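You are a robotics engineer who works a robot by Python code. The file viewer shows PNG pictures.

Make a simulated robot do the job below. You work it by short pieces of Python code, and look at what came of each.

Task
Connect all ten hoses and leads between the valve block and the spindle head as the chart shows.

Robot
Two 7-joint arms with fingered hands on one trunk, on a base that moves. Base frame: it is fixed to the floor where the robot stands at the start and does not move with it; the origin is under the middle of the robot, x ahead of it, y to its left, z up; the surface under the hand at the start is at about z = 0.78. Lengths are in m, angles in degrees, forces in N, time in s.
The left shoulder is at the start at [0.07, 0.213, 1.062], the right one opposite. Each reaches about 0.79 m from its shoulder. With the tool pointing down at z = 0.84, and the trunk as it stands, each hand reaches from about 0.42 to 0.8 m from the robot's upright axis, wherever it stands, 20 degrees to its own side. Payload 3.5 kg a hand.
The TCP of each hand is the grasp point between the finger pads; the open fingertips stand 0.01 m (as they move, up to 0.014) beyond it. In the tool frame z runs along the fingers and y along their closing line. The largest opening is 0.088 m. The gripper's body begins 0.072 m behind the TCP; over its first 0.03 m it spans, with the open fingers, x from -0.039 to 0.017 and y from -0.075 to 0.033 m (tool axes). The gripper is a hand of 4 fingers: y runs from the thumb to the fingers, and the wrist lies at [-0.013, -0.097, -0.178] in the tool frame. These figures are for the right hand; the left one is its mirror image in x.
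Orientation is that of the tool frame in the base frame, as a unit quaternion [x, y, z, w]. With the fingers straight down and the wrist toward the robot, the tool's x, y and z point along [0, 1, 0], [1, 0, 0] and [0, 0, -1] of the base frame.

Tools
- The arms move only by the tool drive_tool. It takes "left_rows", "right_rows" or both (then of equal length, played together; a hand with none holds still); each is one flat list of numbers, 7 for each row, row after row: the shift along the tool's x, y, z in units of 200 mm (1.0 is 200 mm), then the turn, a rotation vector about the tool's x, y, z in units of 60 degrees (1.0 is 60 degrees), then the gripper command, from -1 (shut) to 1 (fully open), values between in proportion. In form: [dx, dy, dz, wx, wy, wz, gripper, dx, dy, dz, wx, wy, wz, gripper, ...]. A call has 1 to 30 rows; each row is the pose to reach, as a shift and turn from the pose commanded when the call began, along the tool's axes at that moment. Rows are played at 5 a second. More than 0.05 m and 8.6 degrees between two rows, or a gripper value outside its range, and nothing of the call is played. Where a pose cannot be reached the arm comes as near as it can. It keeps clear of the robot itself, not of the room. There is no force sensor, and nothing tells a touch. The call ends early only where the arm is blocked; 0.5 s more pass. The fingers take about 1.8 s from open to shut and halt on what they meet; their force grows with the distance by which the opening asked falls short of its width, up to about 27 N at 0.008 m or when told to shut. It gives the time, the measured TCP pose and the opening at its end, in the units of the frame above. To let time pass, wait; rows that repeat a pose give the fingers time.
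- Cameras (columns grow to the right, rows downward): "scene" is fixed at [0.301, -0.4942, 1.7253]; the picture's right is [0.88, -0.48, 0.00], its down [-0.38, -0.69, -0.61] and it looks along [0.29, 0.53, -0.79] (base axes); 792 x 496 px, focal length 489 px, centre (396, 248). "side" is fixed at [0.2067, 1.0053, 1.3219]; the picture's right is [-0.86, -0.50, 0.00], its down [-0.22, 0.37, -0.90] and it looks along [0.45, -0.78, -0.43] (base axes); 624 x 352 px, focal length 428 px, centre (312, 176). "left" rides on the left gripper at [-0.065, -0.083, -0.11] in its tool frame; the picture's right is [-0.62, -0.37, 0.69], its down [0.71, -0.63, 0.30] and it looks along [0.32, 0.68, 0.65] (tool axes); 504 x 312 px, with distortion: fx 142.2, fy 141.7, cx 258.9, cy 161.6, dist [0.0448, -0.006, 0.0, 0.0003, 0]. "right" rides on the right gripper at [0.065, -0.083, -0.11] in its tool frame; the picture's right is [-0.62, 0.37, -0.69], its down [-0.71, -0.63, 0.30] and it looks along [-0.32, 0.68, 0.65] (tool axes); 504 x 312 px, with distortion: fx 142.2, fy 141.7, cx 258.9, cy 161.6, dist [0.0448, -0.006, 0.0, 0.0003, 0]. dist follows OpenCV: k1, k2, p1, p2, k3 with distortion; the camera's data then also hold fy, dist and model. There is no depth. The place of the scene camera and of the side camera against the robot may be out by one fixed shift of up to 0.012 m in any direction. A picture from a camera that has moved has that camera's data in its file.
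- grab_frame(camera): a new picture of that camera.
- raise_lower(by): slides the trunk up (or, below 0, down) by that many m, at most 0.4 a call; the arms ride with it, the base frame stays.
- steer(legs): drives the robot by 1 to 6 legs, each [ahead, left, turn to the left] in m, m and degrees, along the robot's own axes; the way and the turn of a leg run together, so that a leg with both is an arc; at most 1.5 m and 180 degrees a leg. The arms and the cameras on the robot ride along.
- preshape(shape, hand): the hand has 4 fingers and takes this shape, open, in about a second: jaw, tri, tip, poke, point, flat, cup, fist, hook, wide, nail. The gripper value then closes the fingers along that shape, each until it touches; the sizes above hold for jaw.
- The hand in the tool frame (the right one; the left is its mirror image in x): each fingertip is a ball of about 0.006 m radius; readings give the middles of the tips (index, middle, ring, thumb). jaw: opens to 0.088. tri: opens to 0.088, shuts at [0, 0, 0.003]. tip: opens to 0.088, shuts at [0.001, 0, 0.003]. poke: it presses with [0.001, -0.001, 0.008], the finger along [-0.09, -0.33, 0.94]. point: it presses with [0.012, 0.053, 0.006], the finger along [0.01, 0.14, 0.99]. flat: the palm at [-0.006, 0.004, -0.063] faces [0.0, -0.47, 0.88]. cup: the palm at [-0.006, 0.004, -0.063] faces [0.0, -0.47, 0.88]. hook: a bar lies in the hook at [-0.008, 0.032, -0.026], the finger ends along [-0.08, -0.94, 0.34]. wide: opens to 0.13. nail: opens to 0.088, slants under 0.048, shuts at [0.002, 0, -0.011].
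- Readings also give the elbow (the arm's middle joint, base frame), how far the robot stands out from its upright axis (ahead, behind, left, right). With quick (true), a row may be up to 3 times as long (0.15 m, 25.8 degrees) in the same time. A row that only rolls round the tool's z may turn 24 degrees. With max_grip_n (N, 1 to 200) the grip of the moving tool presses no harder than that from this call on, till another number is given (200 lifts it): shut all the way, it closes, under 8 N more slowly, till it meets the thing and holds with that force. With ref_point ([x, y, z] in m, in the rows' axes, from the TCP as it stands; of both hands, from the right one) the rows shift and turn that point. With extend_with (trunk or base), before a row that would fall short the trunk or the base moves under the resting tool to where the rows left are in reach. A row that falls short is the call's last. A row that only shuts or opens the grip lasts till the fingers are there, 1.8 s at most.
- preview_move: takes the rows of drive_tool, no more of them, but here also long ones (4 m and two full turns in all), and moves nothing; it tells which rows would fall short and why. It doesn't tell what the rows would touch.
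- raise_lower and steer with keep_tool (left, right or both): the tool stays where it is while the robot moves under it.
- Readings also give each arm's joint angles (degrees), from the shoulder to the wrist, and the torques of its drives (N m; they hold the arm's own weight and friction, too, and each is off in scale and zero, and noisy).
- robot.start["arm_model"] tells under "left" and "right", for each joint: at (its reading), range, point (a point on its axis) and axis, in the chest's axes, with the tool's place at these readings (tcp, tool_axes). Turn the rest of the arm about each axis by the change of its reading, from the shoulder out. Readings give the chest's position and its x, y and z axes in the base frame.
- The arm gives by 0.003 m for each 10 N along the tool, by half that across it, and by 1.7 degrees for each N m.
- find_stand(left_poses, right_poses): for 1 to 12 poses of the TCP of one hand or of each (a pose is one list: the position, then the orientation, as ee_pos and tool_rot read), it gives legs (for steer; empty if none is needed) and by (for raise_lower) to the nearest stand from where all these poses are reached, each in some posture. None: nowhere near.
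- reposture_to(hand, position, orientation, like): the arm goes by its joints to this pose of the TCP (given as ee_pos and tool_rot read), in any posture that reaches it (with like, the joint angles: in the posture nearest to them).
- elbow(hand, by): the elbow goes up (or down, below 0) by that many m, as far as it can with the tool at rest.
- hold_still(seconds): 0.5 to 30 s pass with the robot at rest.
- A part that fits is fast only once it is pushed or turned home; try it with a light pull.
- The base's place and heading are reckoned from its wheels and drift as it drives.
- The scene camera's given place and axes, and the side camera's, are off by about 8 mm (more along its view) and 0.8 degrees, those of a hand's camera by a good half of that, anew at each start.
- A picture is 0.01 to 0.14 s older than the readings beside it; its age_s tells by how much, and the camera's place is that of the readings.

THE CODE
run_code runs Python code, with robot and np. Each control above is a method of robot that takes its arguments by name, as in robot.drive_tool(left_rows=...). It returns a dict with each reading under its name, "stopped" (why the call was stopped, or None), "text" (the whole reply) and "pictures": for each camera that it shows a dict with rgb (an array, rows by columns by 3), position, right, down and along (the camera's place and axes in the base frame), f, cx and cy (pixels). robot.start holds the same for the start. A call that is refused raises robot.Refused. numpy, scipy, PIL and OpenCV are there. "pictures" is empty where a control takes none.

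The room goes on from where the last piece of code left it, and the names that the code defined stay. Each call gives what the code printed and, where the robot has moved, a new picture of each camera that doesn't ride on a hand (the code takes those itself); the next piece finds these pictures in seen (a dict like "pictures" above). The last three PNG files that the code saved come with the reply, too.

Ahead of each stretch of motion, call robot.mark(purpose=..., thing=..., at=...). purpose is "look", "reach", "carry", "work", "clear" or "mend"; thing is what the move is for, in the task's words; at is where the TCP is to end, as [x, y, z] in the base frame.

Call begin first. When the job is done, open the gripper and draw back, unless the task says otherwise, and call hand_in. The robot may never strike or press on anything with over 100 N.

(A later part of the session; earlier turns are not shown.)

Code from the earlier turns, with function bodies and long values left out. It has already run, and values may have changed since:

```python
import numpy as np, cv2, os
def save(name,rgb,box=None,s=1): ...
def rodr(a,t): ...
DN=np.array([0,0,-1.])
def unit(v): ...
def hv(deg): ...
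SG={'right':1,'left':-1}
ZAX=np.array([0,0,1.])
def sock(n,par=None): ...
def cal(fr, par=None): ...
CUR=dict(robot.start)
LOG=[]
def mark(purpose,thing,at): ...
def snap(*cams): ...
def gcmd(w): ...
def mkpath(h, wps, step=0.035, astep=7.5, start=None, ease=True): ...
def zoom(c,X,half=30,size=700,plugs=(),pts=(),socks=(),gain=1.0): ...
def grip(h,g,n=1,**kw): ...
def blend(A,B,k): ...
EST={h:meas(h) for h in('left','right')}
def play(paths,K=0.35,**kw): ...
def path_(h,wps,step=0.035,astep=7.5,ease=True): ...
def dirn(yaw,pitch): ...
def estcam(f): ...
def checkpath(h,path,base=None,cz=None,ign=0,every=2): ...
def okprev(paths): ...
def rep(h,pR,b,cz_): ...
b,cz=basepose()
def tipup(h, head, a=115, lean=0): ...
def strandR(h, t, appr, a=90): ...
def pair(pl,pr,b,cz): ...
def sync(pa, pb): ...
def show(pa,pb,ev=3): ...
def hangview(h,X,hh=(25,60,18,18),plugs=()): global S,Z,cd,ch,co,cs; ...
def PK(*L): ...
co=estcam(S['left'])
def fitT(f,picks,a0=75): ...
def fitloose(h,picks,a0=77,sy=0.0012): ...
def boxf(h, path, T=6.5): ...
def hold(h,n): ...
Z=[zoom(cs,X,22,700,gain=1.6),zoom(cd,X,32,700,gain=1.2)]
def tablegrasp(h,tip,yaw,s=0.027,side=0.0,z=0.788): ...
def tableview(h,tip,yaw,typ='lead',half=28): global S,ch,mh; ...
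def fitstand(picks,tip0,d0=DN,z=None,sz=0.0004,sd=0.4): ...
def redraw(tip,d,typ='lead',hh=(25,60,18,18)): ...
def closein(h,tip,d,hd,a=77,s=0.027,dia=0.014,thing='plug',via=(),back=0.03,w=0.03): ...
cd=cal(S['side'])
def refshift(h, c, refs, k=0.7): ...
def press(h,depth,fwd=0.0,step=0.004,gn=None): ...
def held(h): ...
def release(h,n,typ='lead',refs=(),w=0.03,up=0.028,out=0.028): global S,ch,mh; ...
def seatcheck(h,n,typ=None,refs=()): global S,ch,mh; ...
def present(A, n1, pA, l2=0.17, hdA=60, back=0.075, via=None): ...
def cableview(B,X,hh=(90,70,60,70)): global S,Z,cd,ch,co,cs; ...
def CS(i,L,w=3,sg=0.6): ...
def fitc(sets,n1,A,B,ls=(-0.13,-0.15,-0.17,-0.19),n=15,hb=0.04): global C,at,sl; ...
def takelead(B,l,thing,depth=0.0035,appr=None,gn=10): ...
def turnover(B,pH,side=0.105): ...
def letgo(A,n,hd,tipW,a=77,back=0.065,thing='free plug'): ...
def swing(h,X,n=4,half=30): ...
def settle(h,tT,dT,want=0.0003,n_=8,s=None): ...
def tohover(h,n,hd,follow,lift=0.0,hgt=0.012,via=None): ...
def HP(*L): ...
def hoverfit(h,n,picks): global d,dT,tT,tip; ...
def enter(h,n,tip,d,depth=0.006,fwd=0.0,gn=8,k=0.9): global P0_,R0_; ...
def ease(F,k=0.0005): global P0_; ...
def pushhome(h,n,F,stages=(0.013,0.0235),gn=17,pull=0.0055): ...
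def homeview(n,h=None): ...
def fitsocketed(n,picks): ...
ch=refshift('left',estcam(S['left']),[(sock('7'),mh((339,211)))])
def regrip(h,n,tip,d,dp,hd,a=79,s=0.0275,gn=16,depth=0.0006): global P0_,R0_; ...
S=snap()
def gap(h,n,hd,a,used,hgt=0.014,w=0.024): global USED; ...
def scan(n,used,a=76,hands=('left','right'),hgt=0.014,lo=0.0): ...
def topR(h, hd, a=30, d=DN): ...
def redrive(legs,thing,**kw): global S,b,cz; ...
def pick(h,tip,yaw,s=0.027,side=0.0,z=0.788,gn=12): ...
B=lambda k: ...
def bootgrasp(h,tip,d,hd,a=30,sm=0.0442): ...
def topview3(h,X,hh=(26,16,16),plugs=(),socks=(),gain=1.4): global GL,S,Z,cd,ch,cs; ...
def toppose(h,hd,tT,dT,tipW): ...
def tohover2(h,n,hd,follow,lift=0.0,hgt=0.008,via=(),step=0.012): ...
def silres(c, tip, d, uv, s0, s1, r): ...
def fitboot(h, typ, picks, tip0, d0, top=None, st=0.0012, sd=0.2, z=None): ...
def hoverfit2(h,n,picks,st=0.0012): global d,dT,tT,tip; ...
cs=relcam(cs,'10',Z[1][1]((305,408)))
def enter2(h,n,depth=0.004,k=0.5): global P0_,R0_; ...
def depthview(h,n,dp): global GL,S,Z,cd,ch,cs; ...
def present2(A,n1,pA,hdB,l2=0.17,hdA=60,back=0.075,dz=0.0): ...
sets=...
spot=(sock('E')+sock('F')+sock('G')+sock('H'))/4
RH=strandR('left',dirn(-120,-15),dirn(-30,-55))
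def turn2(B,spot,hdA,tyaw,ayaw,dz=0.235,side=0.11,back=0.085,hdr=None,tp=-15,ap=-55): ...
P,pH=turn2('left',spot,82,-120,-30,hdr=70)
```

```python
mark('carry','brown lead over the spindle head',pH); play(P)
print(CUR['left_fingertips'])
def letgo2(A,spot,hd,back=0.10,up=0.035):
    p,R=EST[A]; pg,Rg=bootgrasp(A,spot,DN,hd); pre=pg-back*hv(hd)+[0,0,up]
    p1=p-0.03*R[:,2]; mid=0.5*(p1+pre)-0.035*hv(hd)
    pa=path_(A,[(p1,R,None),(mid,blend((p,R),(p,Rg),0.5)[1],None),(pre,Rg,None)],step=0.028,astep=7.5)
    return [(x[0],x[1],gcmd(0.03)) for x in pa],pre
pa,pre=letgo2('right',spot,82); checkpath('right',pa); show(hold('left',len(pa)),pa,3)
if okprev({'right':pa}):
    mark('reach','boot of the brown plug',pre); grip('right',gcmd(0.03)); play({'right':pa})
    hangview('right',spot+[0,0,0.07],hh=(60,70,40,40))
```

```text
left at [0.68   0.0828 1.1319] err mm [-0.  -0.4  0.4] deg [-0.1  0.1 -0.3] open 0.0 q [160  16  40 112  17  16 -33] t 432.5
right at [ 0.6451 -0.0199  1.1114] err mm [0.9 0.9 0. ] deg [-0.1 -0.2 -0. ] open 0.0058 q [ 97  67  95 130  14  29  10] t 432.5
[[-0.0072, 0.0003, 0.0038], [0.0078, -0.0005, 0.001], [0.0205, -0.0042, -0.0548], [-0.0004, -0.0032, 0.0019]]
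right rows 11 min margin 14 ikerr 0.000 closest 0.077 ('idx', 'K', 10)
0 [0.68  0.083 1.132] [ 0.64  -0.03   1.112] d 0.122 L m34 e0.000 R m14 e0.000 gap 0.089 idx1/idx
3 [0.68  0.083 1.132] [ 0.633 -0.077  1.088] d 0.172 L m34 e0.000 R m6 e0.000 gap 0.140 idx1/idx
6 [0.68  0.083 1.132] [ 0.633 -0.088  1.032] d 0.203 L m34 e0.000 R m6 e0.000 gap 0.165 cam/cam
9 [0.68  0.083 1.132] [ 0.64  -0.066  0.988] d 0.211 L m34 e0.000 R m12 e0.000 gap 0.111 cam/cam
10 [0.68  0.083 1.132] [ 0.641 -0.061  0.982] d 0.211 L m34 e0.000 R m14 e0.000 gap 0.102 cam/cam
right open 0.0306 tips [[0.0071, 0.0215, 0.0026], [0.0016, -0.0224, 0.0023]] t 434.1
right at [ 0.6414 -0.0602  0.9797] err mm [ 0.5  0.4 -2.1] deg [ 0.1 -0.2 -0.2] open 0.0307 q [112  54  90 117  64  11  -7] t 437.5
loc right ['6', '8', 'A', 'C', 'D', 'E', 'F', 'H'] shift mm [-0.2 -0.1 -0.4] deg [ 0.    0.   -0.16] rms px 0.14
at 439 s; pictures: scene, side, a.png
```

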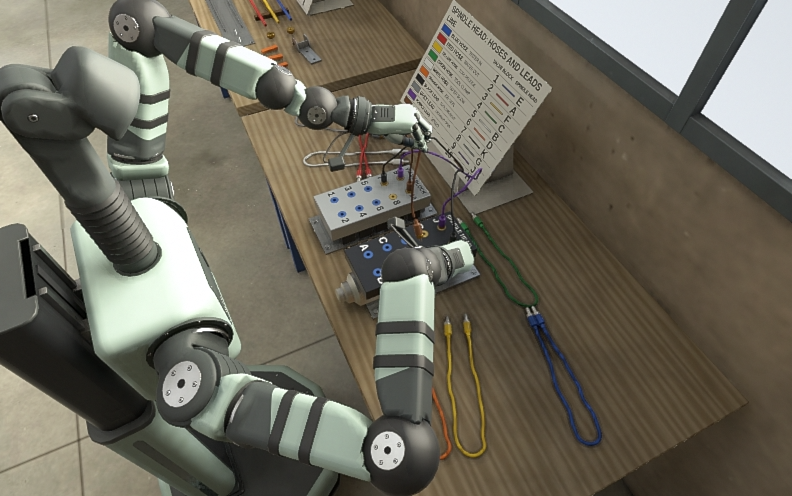

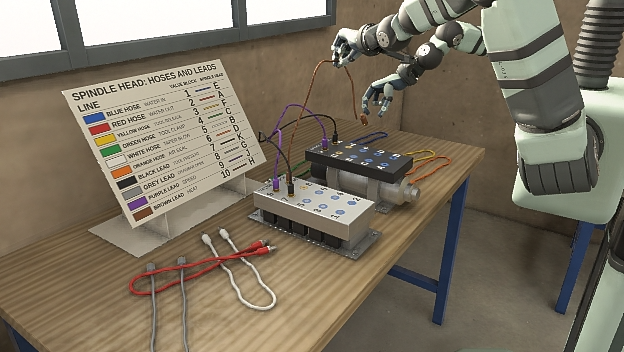

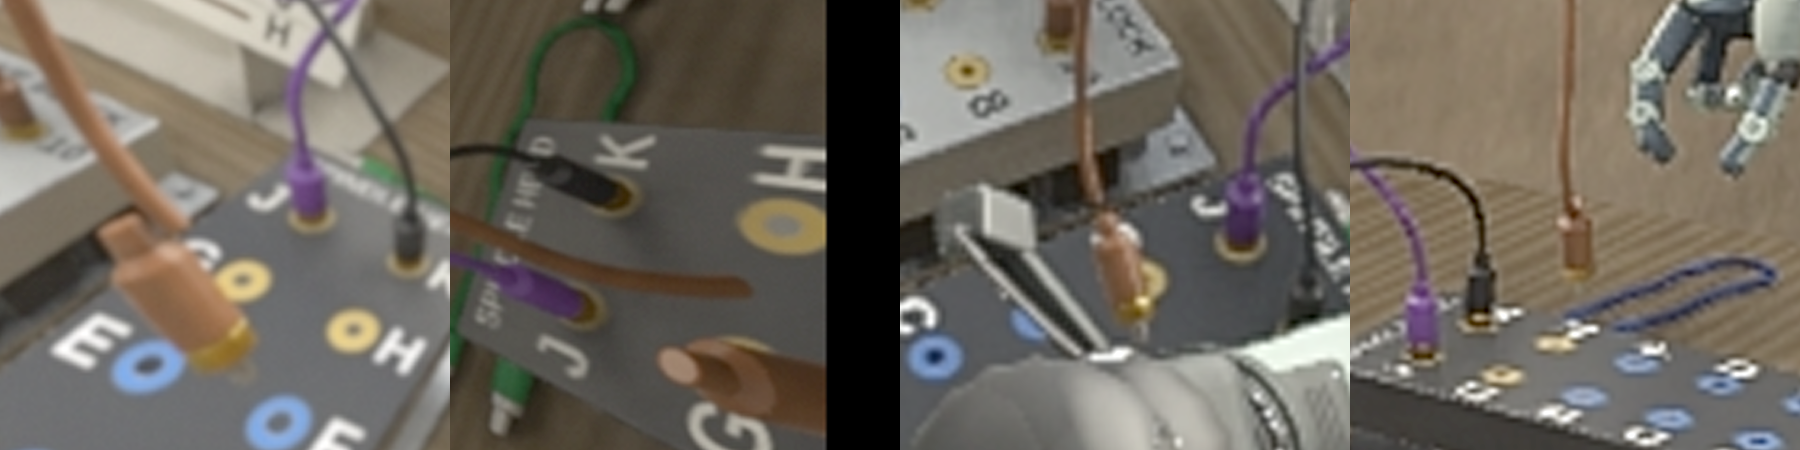

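```python
F=[snap() for i in range(3)]
X=spot+[0,0,0.07]
ims=[np.hstack([zoom(c,X,k,400,gain=1.4)[0] for c,k in ((estcam(f['right']),60),(estcam(f['left']),70),(cal(f['scene']),40),(cal(f['side']),40))]) for f in F]
save('a.png',np.vstack(ims))
ZZ=[[zoom(c,X,k,400)[1] for c,k in ((estcam(f['right']),60),(estcam(f['left']),70),(cal(f['scene']),40),(cal(f['side']),40))] for f in F]
CC=[(estcam(f['right']),estcam(f['left']),cal(f['scene']),cal(f['side'])) for f in F]
```

```text
at 444 s; pictures: a.png
```

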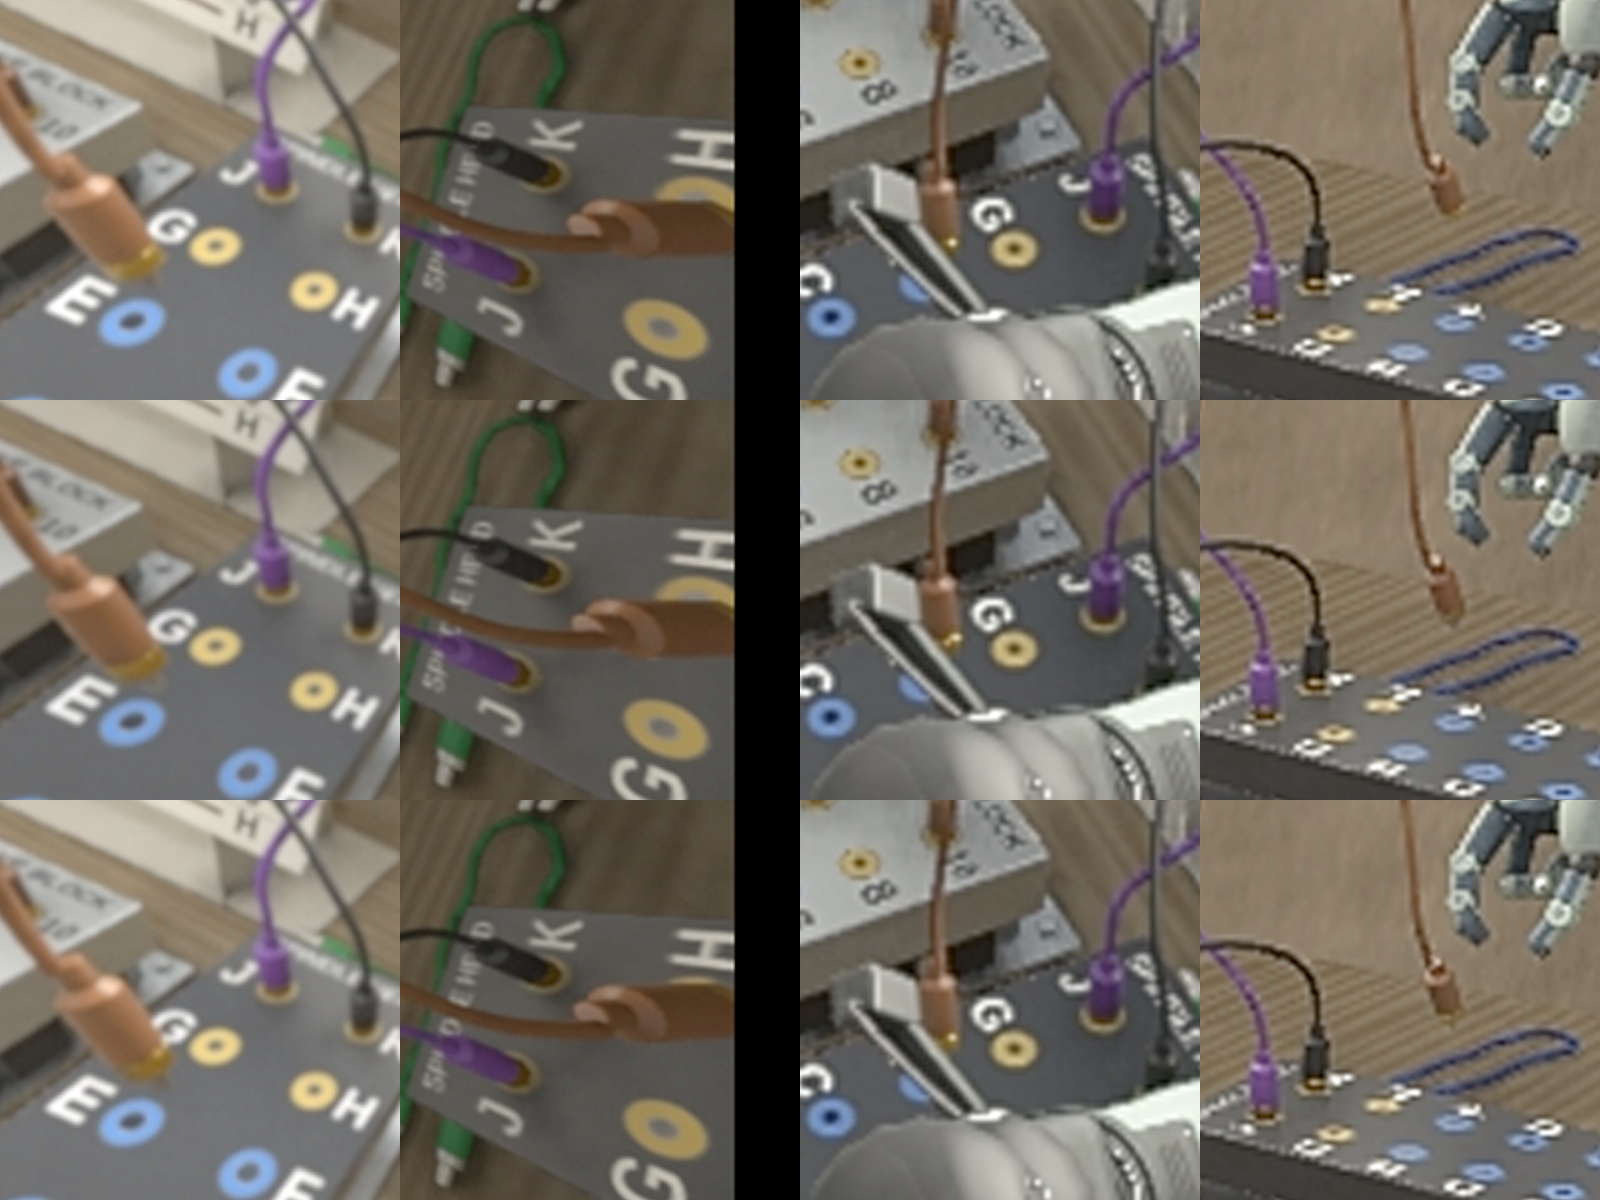

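```python
c4=CC[2]; z4=ZZ[2]
pk=[(c4[0],0.0,z4[0]((167,287)),1.0),(c4[0],0.047,z4[0]((58,160)),1.0),(c4[3],0.0,z4[3]((255,226)),0.8),(c4[3],0.047,z4[3]((232,163)),0.8),(c4[2],0.0,z4[2]((153,258)),0.8),(c4[2],0.047,z4[2]((135,163)),0.8),(c4[1],0.047,z4[1]((185,215)),1.5)]
tip,d=fitstand(pk,spot+[0,0,0.05]); print(tip-EST['left'][0], tip-spot)
```

```text
res [ 0.   0.3  0.4  1.8 -2.3 -0.3  0.1 -0.2 -1.7 -0.4 -0.9  1.4 -3.8  4.   0.8] sd mm [0.9 1.1 1. ] deg [1.2 2.5] tip [0.6276 0.0328 0.9564] d [-0.122 -0.428 -0.896] lean 26
[-0.0523 -0.0503 -0.1752] [-0.0273 -0.0071  0.06  ]
at 444 s; pictures: none, as the robot has not moved
```

```python
pB,RB=EST['left']; sp2=spot+[0.0,-0.002,0]; D=sp2-tip
pb=path_('left',[(pB+D*[1,1,0]+[0,0,D[2]+0.012],None,None)],step=0.012)
pb+=mkpath('left',[(pB+D+[0,0,-0.001],None,None),(pB+D+[-0.004,-0.014,-0.003],None,None)],step=0.005,start=pb[-1][:2],ease=False)
pg,Rg=bootgrasp('right',sp2,DN,82); pre=pg-0.05*hv(82)+[0,0,0.015]
pa=path_('right',[(pre,Rg,gcmd(0.026))],step=0.012)
P={'left':pb,'right':hold('right',len(pb)-len(pa))+pa}; show(P['left'],P['right'],4)
print(pair(pb[-1][:2],(pg,Rg),b,cz)[0])
if okprev(P):
    mark('reach','boot of the brown plug',pre); play(P); hangview('right',sp2+[0,0,0.025],hh=(32,60,20,20))
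```

```text
0 [0.682 0.083 1.128] [ 0.641 -0.06   0.981] d 0.210 L m34 e0.000 R m14 e0.000 gap 0.101 cam/cam
4 [0.701 0.087 1.094] [ 0.641 -0.06   0.981] d 0.195 L m35 e0.000 R m14 e0.000 gap 0.098 cam/cam
8 [0.707 0.088 1.074] [ 0.643 -0.048  0.976] d 0.180 L m34 e0.000 R m17 e0.000 gap 0.087 cam/cam
12 [0.703 0.074 1.069] [ 0.648 -0.013  0.962] d 0.149 L m34 e0.000 R m24 e0.000 gap 0.040 cam/cam
L m35 e0.000 R m30 e0.000 gap -0.003 cam/cam
left at [0.7037 0.0748 1.0689] err mm [0.4 0.6 0.3] deg [-0.1  0.  -0.2] open 0.0 q [150  13  38 111  12  26 -35] t 451.3
right at [ 0.6487 -0.0134  0.9613] err mm [ 0.9 -0.3 -0.5] deg [ 0.1 -0.2 -0.2] open 0.0276 q [110  45  88 116  62  16  -1] t 451.3
loc right ['6', '8', 'C', 'D', 'E', 'F', 'H'] shift mm [-0.4  0.5 -0. ] deg [ 0.02 -0.   -0.2 ] rms px 0.05
at 451 s; pictures: scene, side, a.png
```

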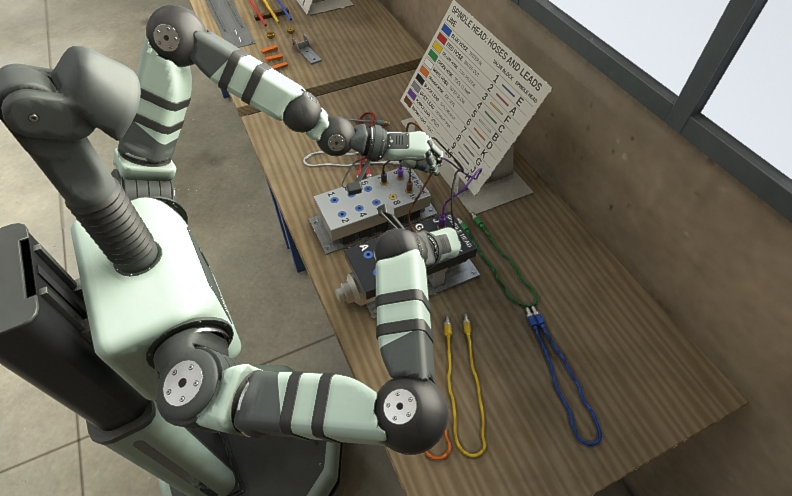

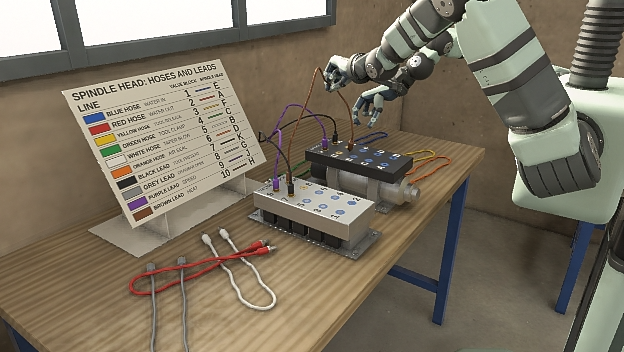

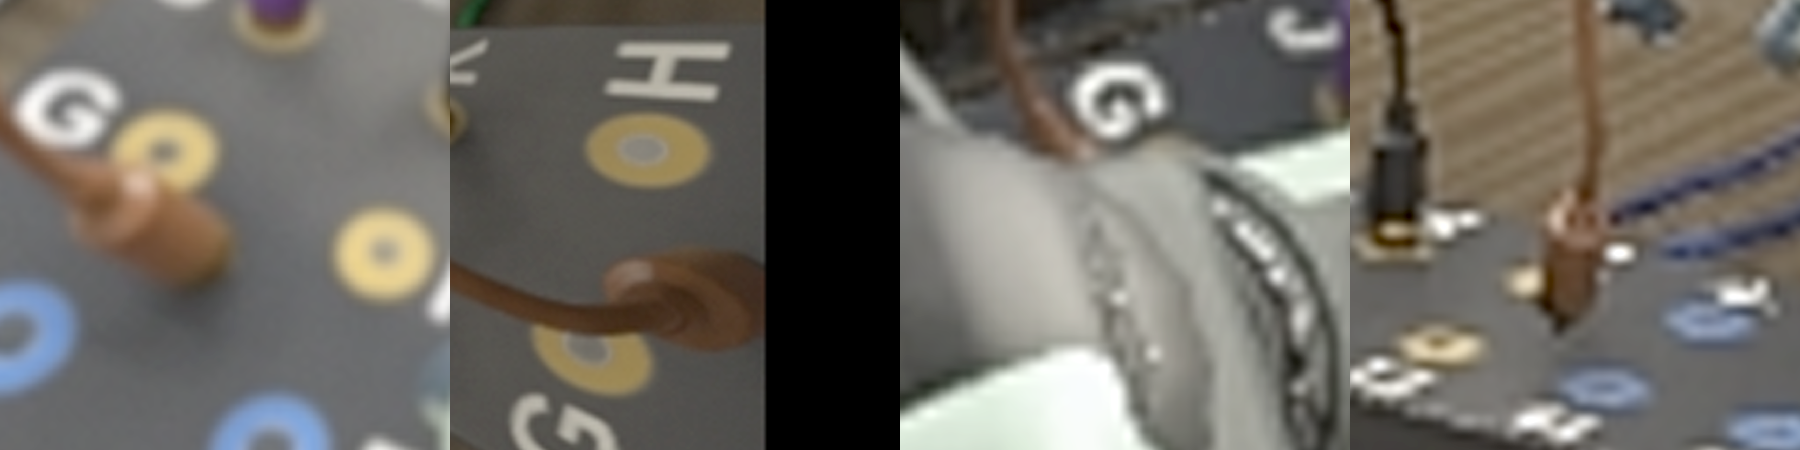

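```python
tip,d=fitstand(PK((0,0.038,122,212,1.0),(0,0.047,85,188,1.2),(0,None,200,255,1.0),(1,0.038,682,302,2.0),(1,0.047,655,315,2.5),(3,0.0,1558,330,0.8),(3,0.038,1578,225,0.8),(2,0.047,1052,132,1.0)),sp2,z=sp2[2]+0.0005,sd=0.8)
save('a.png',np.hstack([zoom(c,sp2+[0,0,0.025],k,450,gain=1.4,plugs=[(tip,d,'lead')])[0] for c,k in zip((ch,co,cs,cd),(32,60,20,20))]))
print(tip-EST['left'][0], tip-0.047*d-EST['left'][0])
```

```text
res [-0.4 -0.4 -1.1 -0.4 -0.6 -0.5  0.  -0.6  0.9 -0.8  0.7 -0.6  0.3  0.2 -0.6 -0.2] sd mm [1.4 2.4 0.4] deg [2.8 4.7] tip [0.6596 0.0364 0.8967] d [ 0.285 -0.441 -0.851] lean 32
[-0.0438 -0.038  -0.1719] [-0.0572 -0.0173 -0.132 ]
at 451 s; pictures: a.png
```

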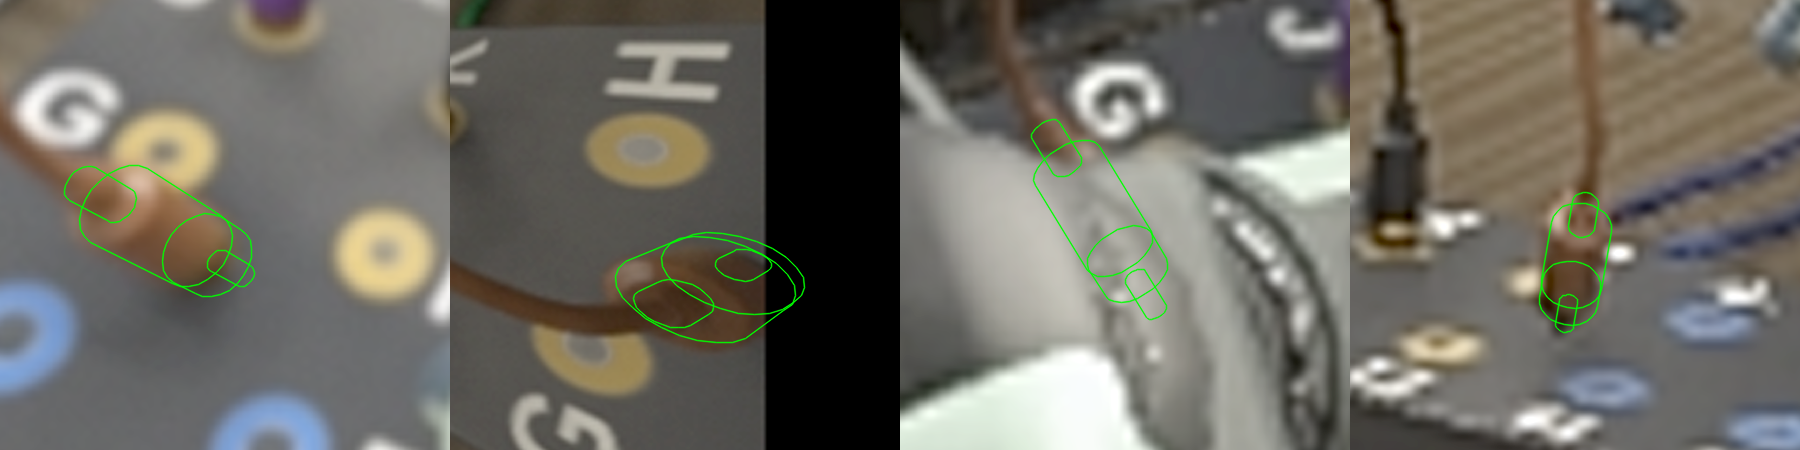

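```python
pB,RB=EST['left']; tB=-RB[:,0]; boot=tip-0.0465*d
for hd in (82,95,105):
  for lean in (0,12):
    dd=unit(DN+lean/32*(d-DN)); Rg=topR('right',hd,30,dd); pg=boot-Rg@np.array([0,0,0.003])
    out=[]
    for yaw,roll in ((0,0),(0,-20),(0,20),(0,35),(-20,0),(20,0),(-20,20),(-20,-20)):
        R2=rodr(ZAX,np.radians(yaw))@rodr(tB,np.radians(roll))@RB
        s_=pair((pB,R2),(pg,Rg),b,cz)[0].split(); out.append('%d/%d:%s %s %s'%(yaw,roll,s_[1],s_[7],s_[8]))
    print(hd,lean,s_[4],' | '.join(out))
print((rodr(tB,np.radians(20))@RB)[:,2],RB[:,2])
```

```text
82 0 m29 0/0:m35 -0.017 cam/cam | 0/-20:m34 0.020 cam/cam | 0/20:m27 0.003 cam/cam | 0/35:m31 0.036 cam/cam | -20/0:m40 0.027 cam/cam | 20/0:m24 -0.007 cam/wrist | -20/20:m37 0.045 cam/cam | -20/-20:m38 0.031 cam/cam
82 12 m28 0/0:m35 -0.009 cam/cam | 0/-20:m34 0.025 cam/wrist | 0/20:m27 -0.022 cam/cam | 0/35:m31 0.017 cam/cam | -20/0:m40 0.012 cam/cam | 20/0:m24 -0.022 cam/wrist | -20/20:m37 0.020 cam/cam | -20/-20:m38 0.038 cam/cam
95 0 m32 0/0:m35 -0.003 cam/cam | 0/-20:m34 0.019 cam/cam | 0/20:m27 0.018 cam/cam | 0/35:m31 0.047 cam/cam | -20/0:m40 0.047 cam/cam | 20/0:m24 -0.013 cam/cam | -20/20:m37 0.062 th/knI | -20/-20:m38 0.045 cam/cam
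95 12 m30 0/0:m35 -0.014 cam/cam | 0/-20:m34 0.033 cam/cam | 0/20:m27 -0.010 cam/cam | 0/35:m31 0.026 cam/cam | -20/0:m40 0.028 cam/cam | 20/0:m24 -0.012 cam/wrist | -20/20:m37 0.040 cam/cam | -20/-20:m38 0.042 cam/cam
105 0 m32 0/0:m35 0.012 cam/cam | 0/-20:m34 0.024 cam/cam | 0/20:m27 0.031 cam/cam | 0/35:m31 0.051 th1/knI | -20/0:m40 0.061 th/knI | 20/0:m24 -0.022 cam/cam | -20/20:m37 0.057 th/knI | -20/-20:m38 0.057 cam/cam
105 12 m32 0/0:m35 -0.008 cam/cam | 0/-20:m34 0.028 cam/cam | 0/20:m27 0.004 cam/cam | 0/35:m31 0.035 cam/cam | -20/0:m40 0.042 cam/cam | 20/0:m24 -0.001 cam/cam | -20/20:m37 0.050 th/knI | -20/-20:m38 0.047 cam/cam
[ 0.7888 -0.2916 -0.541 ] [ 0.6124 -0.1146 -0.7822]
at 451 s; pictures: none, as the robot has not moved
```

```python
Q=rodr(ZAX,np.radians(-28)); pB2=tip+Q@(pB-tip)+[0,0,0.0015]; RB2=Q@RB; d2=Q@d; boot=tip-0.0465*d2
Rg=topR('right',88,30); pg=boot-Rg@np.array([0,0,0.003]); print(pB2,boot,pair((pB2,RB2),(pg,Rg),b,cz)[0])
pre=pg-0.032*hv(88)+[0,0,0.008]
P={'left':path_('left',[(pB2,RB2,None)],step=0.01,astep=5),'right':path_('right',[(pre,Rg,gcmd(0.026))],step=0.01)}; P['left'],P['right']=sync(P['left'],P['right']); show(P['left'],P['right'],3)
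if okprev(P):
    mark('reach','boot of the brown plug',pre); play(P); hangview('right',sp2+[0,0,0.025],hh=(32,60,20,20))
```

```text
[0.7162 0.0494 1.0702] [0.6576 0.0607 0.9363] L m46 e0.000 R m33 e0.000 gap 0.029 cam/cam
0 [0.704 0.073 1.069] [ 0.649 -0.01   0.961] d 0.147 L m35 e0.000 R m24 e0.000 gap 0.041 cam/cam
3 [0.71  0.062 1.069] [0.652 0.007 0.954] d 0.140 L m39 e0.000 R m27 e0.000 gap 0.050 cam/cam
6 [0.715 0.051 1.07 ] [0.656 0.024 0.948] d 0.138 L m46 e0.000 R m29 e0.000 gap 0.058 cam/cam
7 [0.716 0.049 1.07 ] [0.656 0.027 0.947] d 0.139 L m46 e0.000 R m30 e0.000 gap 0.059 cam/cam
left at [0.7159 0.0484 1.0683] err mm [-0.3 -1.  -1.9] deg [0.1 0.2 0.2] open 0.0 q [139  20  34  96 -17  -1 -62] t 454.0
right at [0.6565 0.028  0.9468] err mm [ 0.1  0.7 -0.1] deg [ 0.1  0.2 -0.3] open 0.0276 q [107  39  87 111  57  15  -7] t 454.0
loc right ['4', '5', '6', '8', 'C', 'E', 'F', 'G', 'H'] shift mm [-1.1  0.1  0.2] deg [ 0.05  0.06 -0.18] rms px 0.24
at 454 s; pictures: scene, side, a.png
```

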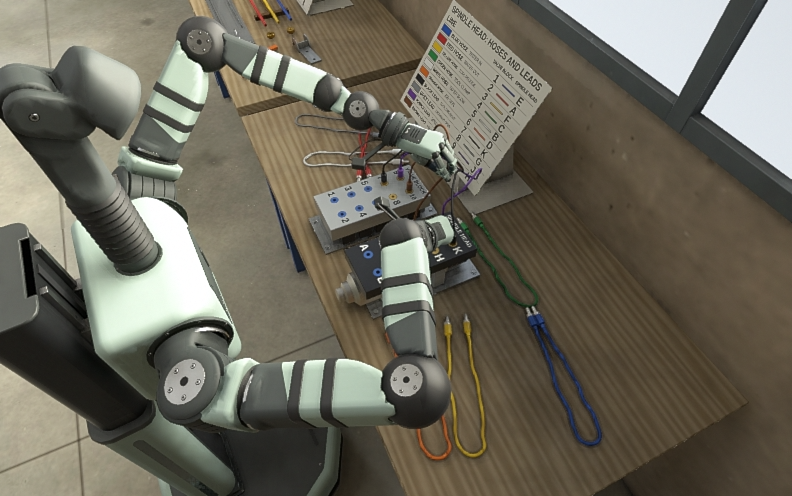

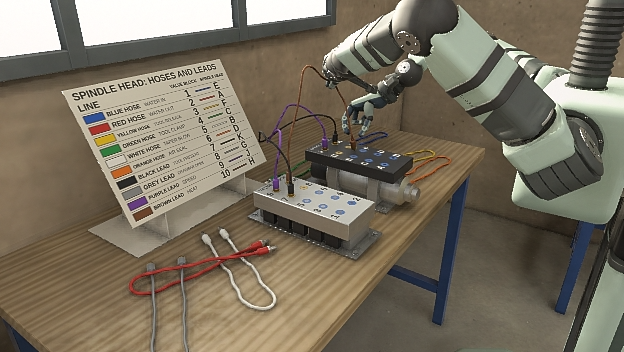

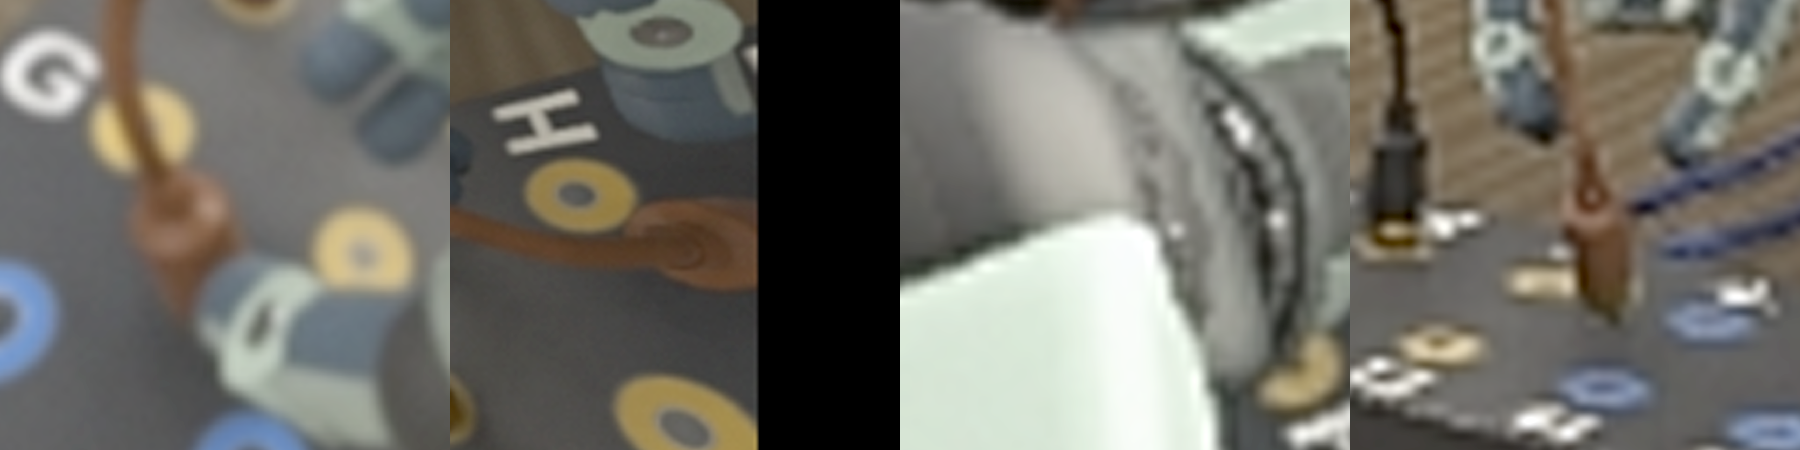

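```python
tip,d=fitstand(PK((0,0.038,183,215,0.8),(0,0.047,166,188,1.0),(0,None,210,290,1.0),(1,0.038,705,246,2.5),(1,0.047,675,250,2.5),(3,0.0,1615,322,0.8),(3,0.038,1597,215,0.7),(3,0.047,1592,188,0.8)),sp2,z=sp2[2]+0.0005,sd=0.8)
save('a.png',np.hstack([zoom(c,sp2+[0,0,0.025],k,450,gain=1.4,plugs=[(tip,d,'lead')])[0] for c,k in zip((ch,co,cs,cd),(32,60,20,20))]))
p,R=EST['right']; print(tip-0.047*d, R.T@(tip-0.047*d-p), R.T@d)
```

```text
res [-0.5 -0.6  0.2 -0.8 -1.3 -0.9 -0.  -1.2  0.6 -1.1  0.7 -0.3 -0.2 -0.5 -0.4 -0.4] sd mm [1.6 1.7 0.4] deg [2.4 3.4] tip [0.6493 0.0265 0.8967] d [ 0.003 -0.478 -0.878] lean 29
[0.6492 0.049  0.938 ] [ 0.0139 -0.008   0.0183] [-0.8531  0.0213  0.5214]
at 454 s; pictures: a.png
```

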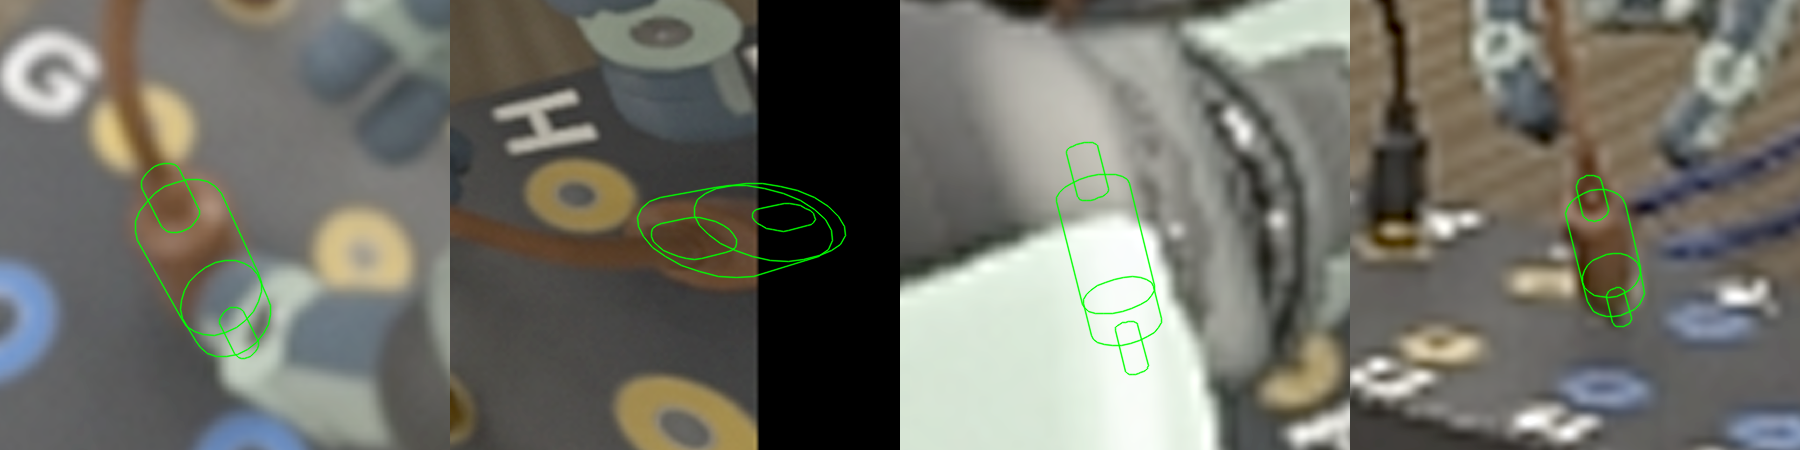

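```python
for hd in (88,98):
  for a in (30,35,40,45,50):
    pg,Rg=bootgrasp('right',tip,d,hd,a); print(hd,a,pair(EST['left'],(pg,Rg),b,cz)[0],rep('right',(pg,Rg),b,cz))
```

```text
88 30 L m46 e0.000 R m28 e0.000 gap -0.003 cam/cam m28 0.023 idx2/J
88 35 L m46 e0.000 R m32 e0.000 gap -0.003 cam/cam m32 0.024 idx2/J
88 40 L m46 e0.000 R m33 e0.000 gap 0.002 cam/cam m33 0.025 idx2/J
88 45 L m46 e0.000 R m33 e0.000 gap 0.011 cam/cam m33 0.026 idx2/J
88 50 L m46 e0.000 R m32 e0.000 gap 0.021 cam/cam m32 0.027 idx2/J
98 30 L m46 e0.000 R m31 e0.000 gap -0.002 cam/cam m31 0.022 idx2/J
98 35 L m46 e0.000 R m33 e0.000 gap 0.003 cam/cam m33 0.022 idx2/J
98 40 L m46 e0.000 R m32 e0.000 gap 0.011 cam/cam m32 0.021 idx2/J
98 45 L m46 e0.000 R m31 e0.000 gap 0.021 cam/cam m31 0.021 idx2/J
98 50 L m46 e0.000 R m31 e0.000 gap 0.032 cam/cam m31 0.021 idx2/J
at 454 s; pictures: none, as the robot has not moved
```

```python
pg,Rg=bootgrasp('right',tip,d,96,42,sm=0.0437); print(pair(EST['left'],(pg,Rg),b,cz)[0])
pa=path_('right',[(pg-0.008*hv(96)-0.002*d,Rg,gcmd(0.022)),(pg,Rg,gcmd(0.018))],step=0.008,astep=5)
if okprev({'right':pa}):
    mark('reach','boot of the brown plug',pg); play({'right':pa},K=0); grip('right',gcmd(0.001),n=2,max_grip_n=6); print(CUR['right_fingertips'])
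    topview3('right',tip-0.025*d,plugs=[(tip,d,'lead')])
```

```text
L m46 e0.000 R m32 e0.000 gap 0.013 cam/cam
right at [0.6493 0.049  0.9424] err mm [-0.2  0.   0.1] deg [-0.1 -0.1 -0. ] open 0.0177 q [113  26  84 101  68   8 -14] t 455.8
right open 0.0 tips [[0.0086, 0.0044, 0.0043], [0.0018, -0.0077, 0.0034]] t 457.5
[[0.0086, 0.0044, 0.0043], [-0.0068, 0.0055, 0.0039], [-0.0207, -0.0058, -0.0511], [0.0018, -0.0077, 0.0034]]
loc right ['4', '5', '6', '8', 'C', 'D', 'E', 'F', 'G'] shift mm [-1.2 -0.2  0.1] deg [-0.03  0.03 -0.04] rms px 0.19
at 457 s; pictures: scene, side, a.png
```

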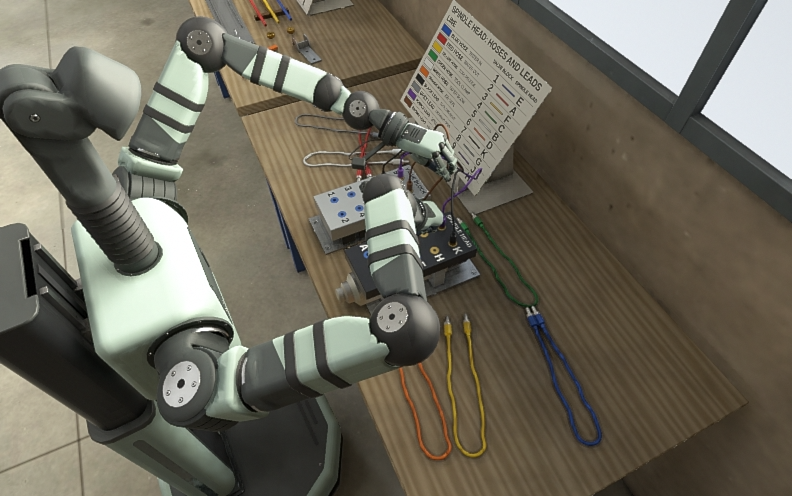

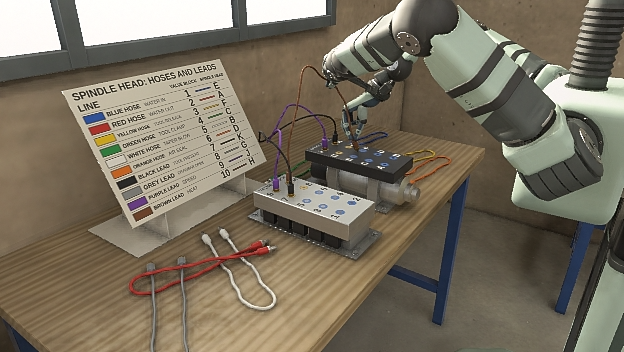

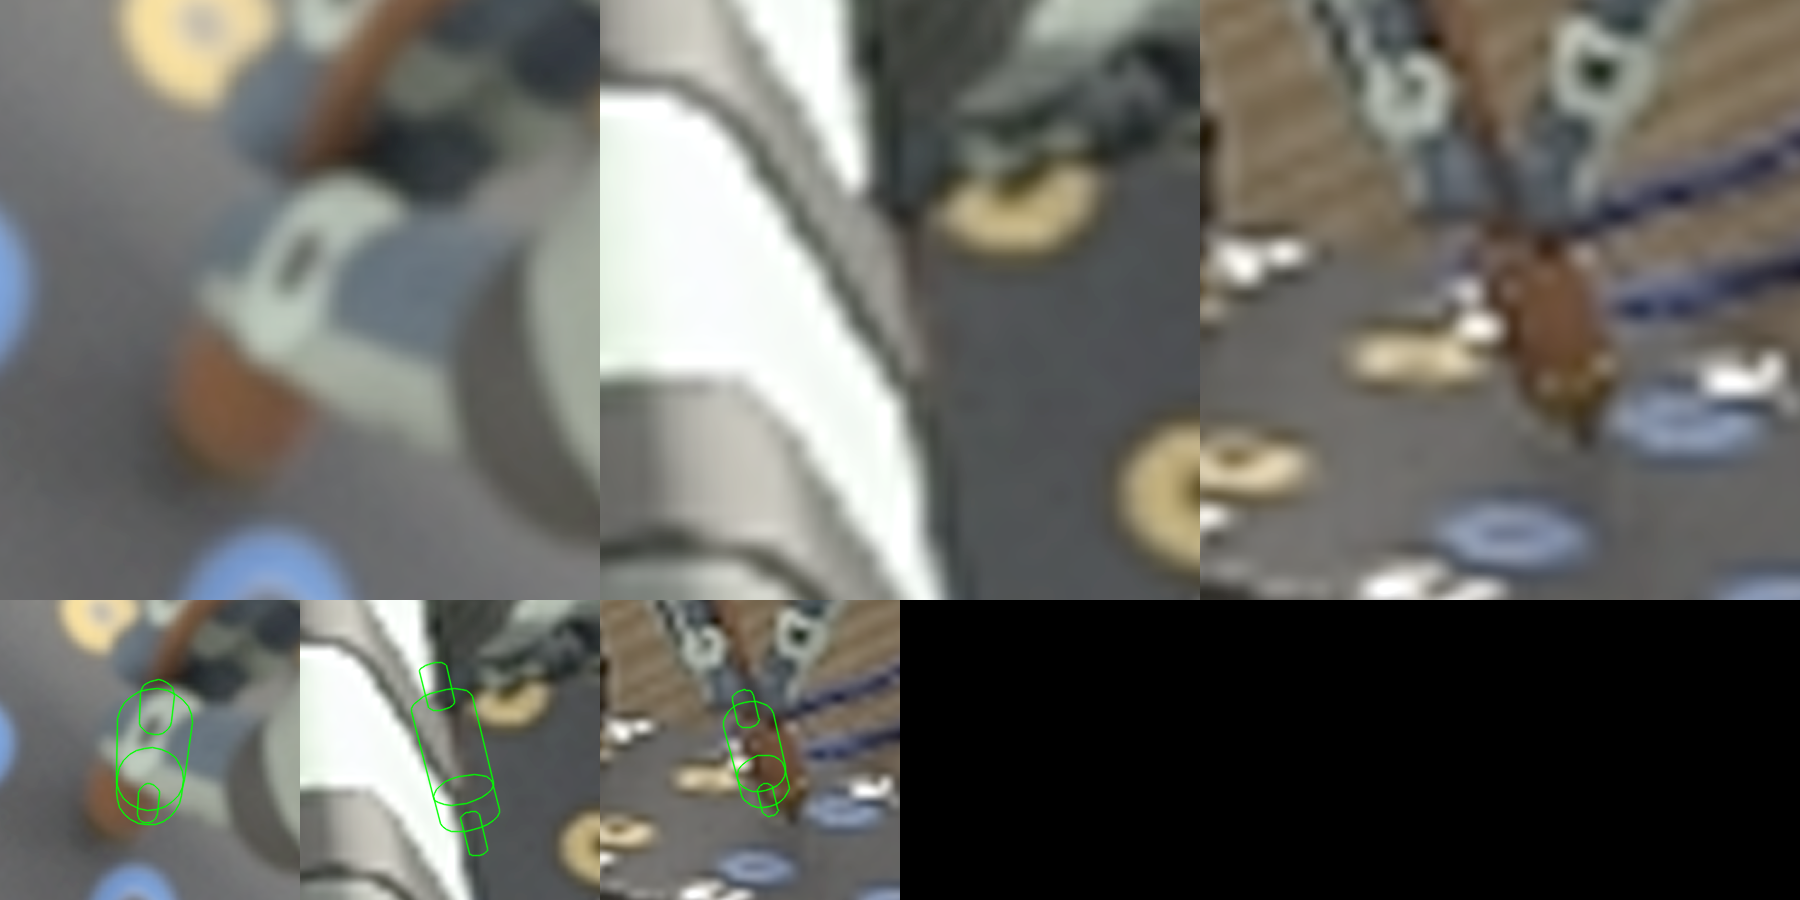

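```python
for L in LOG[-26:]:
    f=list(L.values())[0]; rd=f['rd']; print(rd['time_s'],rd['left_opening'],(np.array(rd['left_fingertips'])[[0,1,3]]*1000).round(1).tolist())
p,R=EST['right']
cL=estcam(S['left'])
tip2,d2=fitboot('right','lead',HP((0,'s',172,400,0.7),(0,'s',190,455,0.7),(0,'s',240,485,0.7),(0,'s',298,445,0.7),(2,0.0,1588,445,0.7),(2,'s',1607,330,0.7),(2,'s',1590,255,0.7),(2,'s',1512,350,0.9),(2,0.038,1535,250,1.0)),tip,d,top=(0.048,p+R@[0.001,-0.001,0.004]),st=0.003,sd=0.4)
print(tip2,R.T@(tip2-0.047*d2-p),R.T@d2)
save('a.png',np.hstack([zoom(c,tip2-0.03*d2,k,450,gain=1.4,plugs=pl)[0] for c,k,pl in ((ch,26,[(tip2,d2,'lead')]),(cd,16,[(tip2,d2,'lead')]),(cL,40,()),(cL,40,[(tip2,d2,'lead')]))]))
```

```text
387.8 0.0306 [[-7.0, 20.8, 3.4], [7.1, 21.1, 2.8], [-0.4, -21.6, 1.6]]
387.8 0.0306 [[-7.0, 20.8, 3.4], [7.1, 21.1, 2.8], [-0.4, -21.6, 1.6]]
392.6 0.0306 [[-7.0, 20.8, 3.4], [7.1, 21.1, 2.8], [-0.4, -21.6, 1.6]]
392.6 0.0306 [[-7.0, 20.8, 3.4], [7.1, 21.1, 2.8], [-0.4, -21.6, 1.6]]
392.6 0.0306 [[-7.0, 20.8, 3.4], [7.1, 21.1, 2.8], [-0.4, -21.6, 1.6]]
392.6 0.0306 [[-7.0, 20.8, 3.4], [7.1, 21.1, 2.8], [-0.4, -21.6, 1.6]]
392.6 0.0306 [[-7.0, 20.8, 3.4], [7.1, 21.1, 2.8], [-0.4, -21.6, 1.6]]
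392.6 0.0306 [[-7.0, 20.8, 3.4], [7.1, 21.1, 2.8], [-0.4, -21.6, 1.6]]
396.1 0.0306 [[-7.0, 20.8, 3.4], [7.1, 21.1, 2.8], [-0.4, -21.6, 1.6]]
402.7 0.0321 [[-7.6, 21.4, 3.9], [7.0, 21.3, 3.1], [-0.4, -21.6, 1.6]]
406.6 0.0002 [[-8.0, 4.3, 3.8], [8.3, 5.7, 4.3], [-1.1, -8.1, 2.7]]
409.8 0.0002 [[-8.0, 4.3, 3.8], [7.2, 7.0, 3.7], [-1.3, -6.2, 3.9]]
410.9 0.0002 [[-8.0, 4.3, 3.8], [6.4, 7.5, 4.8], [-1.3, -6.2, 3.9]]
412.2 0.0002 [[-8.7, 3.6, 4.7], [7.0, 6.3, 5.0], [-1.3, -6.2, 3.9]]
416.4 0.0002 [[-7.8, 2.5, 3.3], [7.0, 6.0, 3.6], [-1.2, -6.1, 4.0]]
417.1 0.0002 [[-8.4, 1.5, 3.1], [7.3, 5.0, 3.6], [-0.9, -8.1, 4.3]]
418.4 0.0002 [[-8.4, 1.5, 3.1], [7.7, 4.9, 4.0], [-0.6, -7.0, 4.0]]
424.9 0.0441 [[-8.4, 28.2, 3.4], [6.8, 28.2, 3.1], [0.5, -28.6, 1.5]]
428.5 0.0 [[-7.2, 0.9, 2.7], [7.2, 2.0, 2.2], [-1.0, -5.5, 1.6]]
437.5 0.0 [[-7.2, 0.3, 3.8], [7.8, -0.5, 1.0], [-0.4, -3.2, 1.9]]
437.5 0.0 [[-7.2, 0.3, 3.8], [7.8, -0.5, 1.0], [-0.4, -3.2, 1.9]]
437.5 0.0 [[-7.2, 0.3, 3.8], [7.8, -0.5, 1.0], [-0.4, -3.2, 1.9]]
437.5 0.0 [[-7.2, 0.3, 3.8], [7.8, -0.5, 1.0], [-0.4, -3.2, 1.9]]
451.3 0.0 [[-7.2, 0.3, 3.8], [7.6, -1.9, 0.5], [-0.9, -2.7, 2.0]]
454.0 0.0 [[-7.2, 0.3, 3.8], [7.6, -1.9, 0.5], [-0.9, -2.7, 2.0]]
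457.5 0.0 [[-7.2, 0.3, 3.8], [7.6, -1.9, 0.5], [-0.9, -2.7, 2.0]]
res [-1.1 -0.5 -0.1  0.  -0.  -0.1  0.8 -0.3  0.6  0.3 -0.2  0.3 -0.1 -0.2  0.1] sd mm [1.4 1.3 1.5] deg [4.3 3.2] d [-0.108 -0.427 -0.898]
[0.6394 0.0289 0.8953] [-0.0008 -0.0046  0.005 ] [-0.6143 -0.1038  0.7822]
at 457 s; pictures: a.png
```

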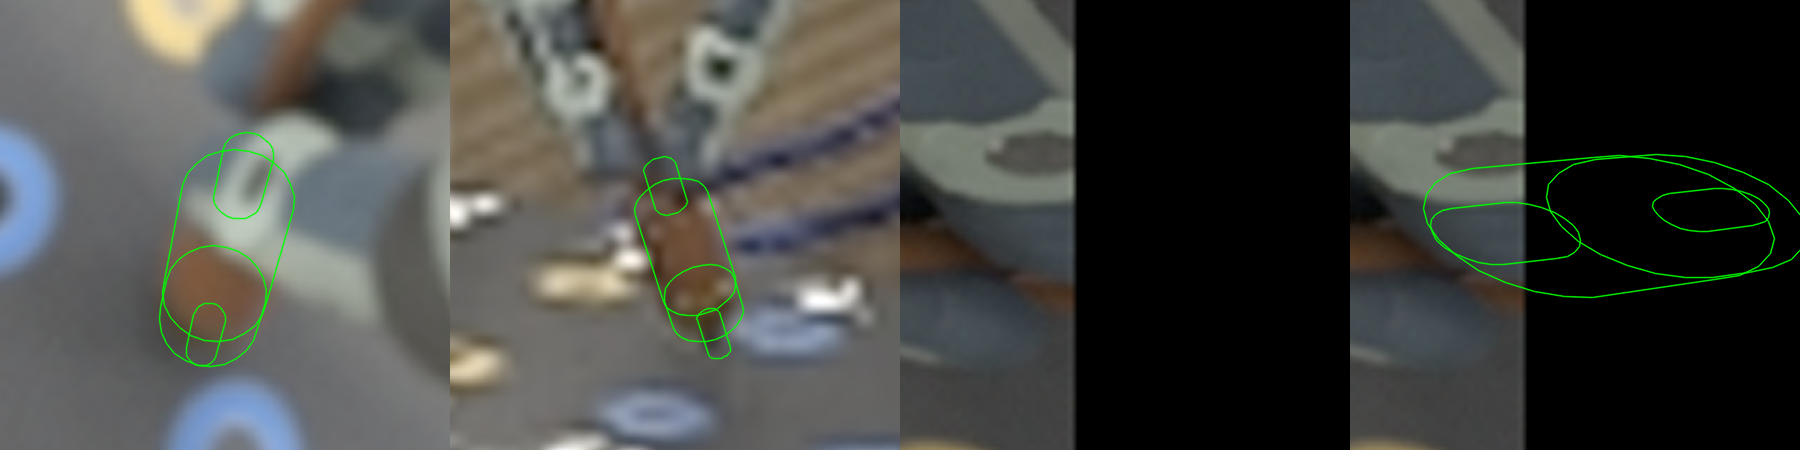

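```python
p,R=EST['right']; tip2=tip2-d2*0.001; tT=R.T@(tip2-p); dT=R.T@d2
pH_,RH_=toppose('right',82,tT,dT,sock('H')+[0,0,0.008]); fol=np.array([0.012,-0.005,0.012])
print(rep('right',(pH_-[0,0,0.017],RH_),b,cz),pair((EST['left'][0]+fol,EST['left'][1]),(pH_,RH_),b,cz)[0])
tohover2('right','H',82,fol,lift=0.009)
```

```text
m29 -0.001 idx1/K L m46 e0.000 R m29 e0.000 gap 0.080 cam/cam
right at [0.6786 0.0093 0.9555] err mm [-0.4 -1.1  0.3] deg [0. 0. 0.] open 0.0 q [103  46  87 114  48  24  -8] t 459.8
left at [0.7282 0.0431 1.081 ] err mm [ 0.1 -0.9 -0.5] deg [0.  0.1 0.1] open 0.0 q [138  18  35  91 -17  -4 -60] t 459.8
loc right ['6', '8', 'E', 'F', 'G', 'H'] shift mm [-0.6 -0.4  0.7] deg [-0.05  0.02  0.07] rms px 0.08
[[0.0086, 0.0044, 0.0043], [-0.0068, 0.0055, 0.0039], [-0.0208, -0.0044, -0.0547], [0.0018, -0.0077, 0.0034]]
at 460 s; pictures: scene, side, a.png
```

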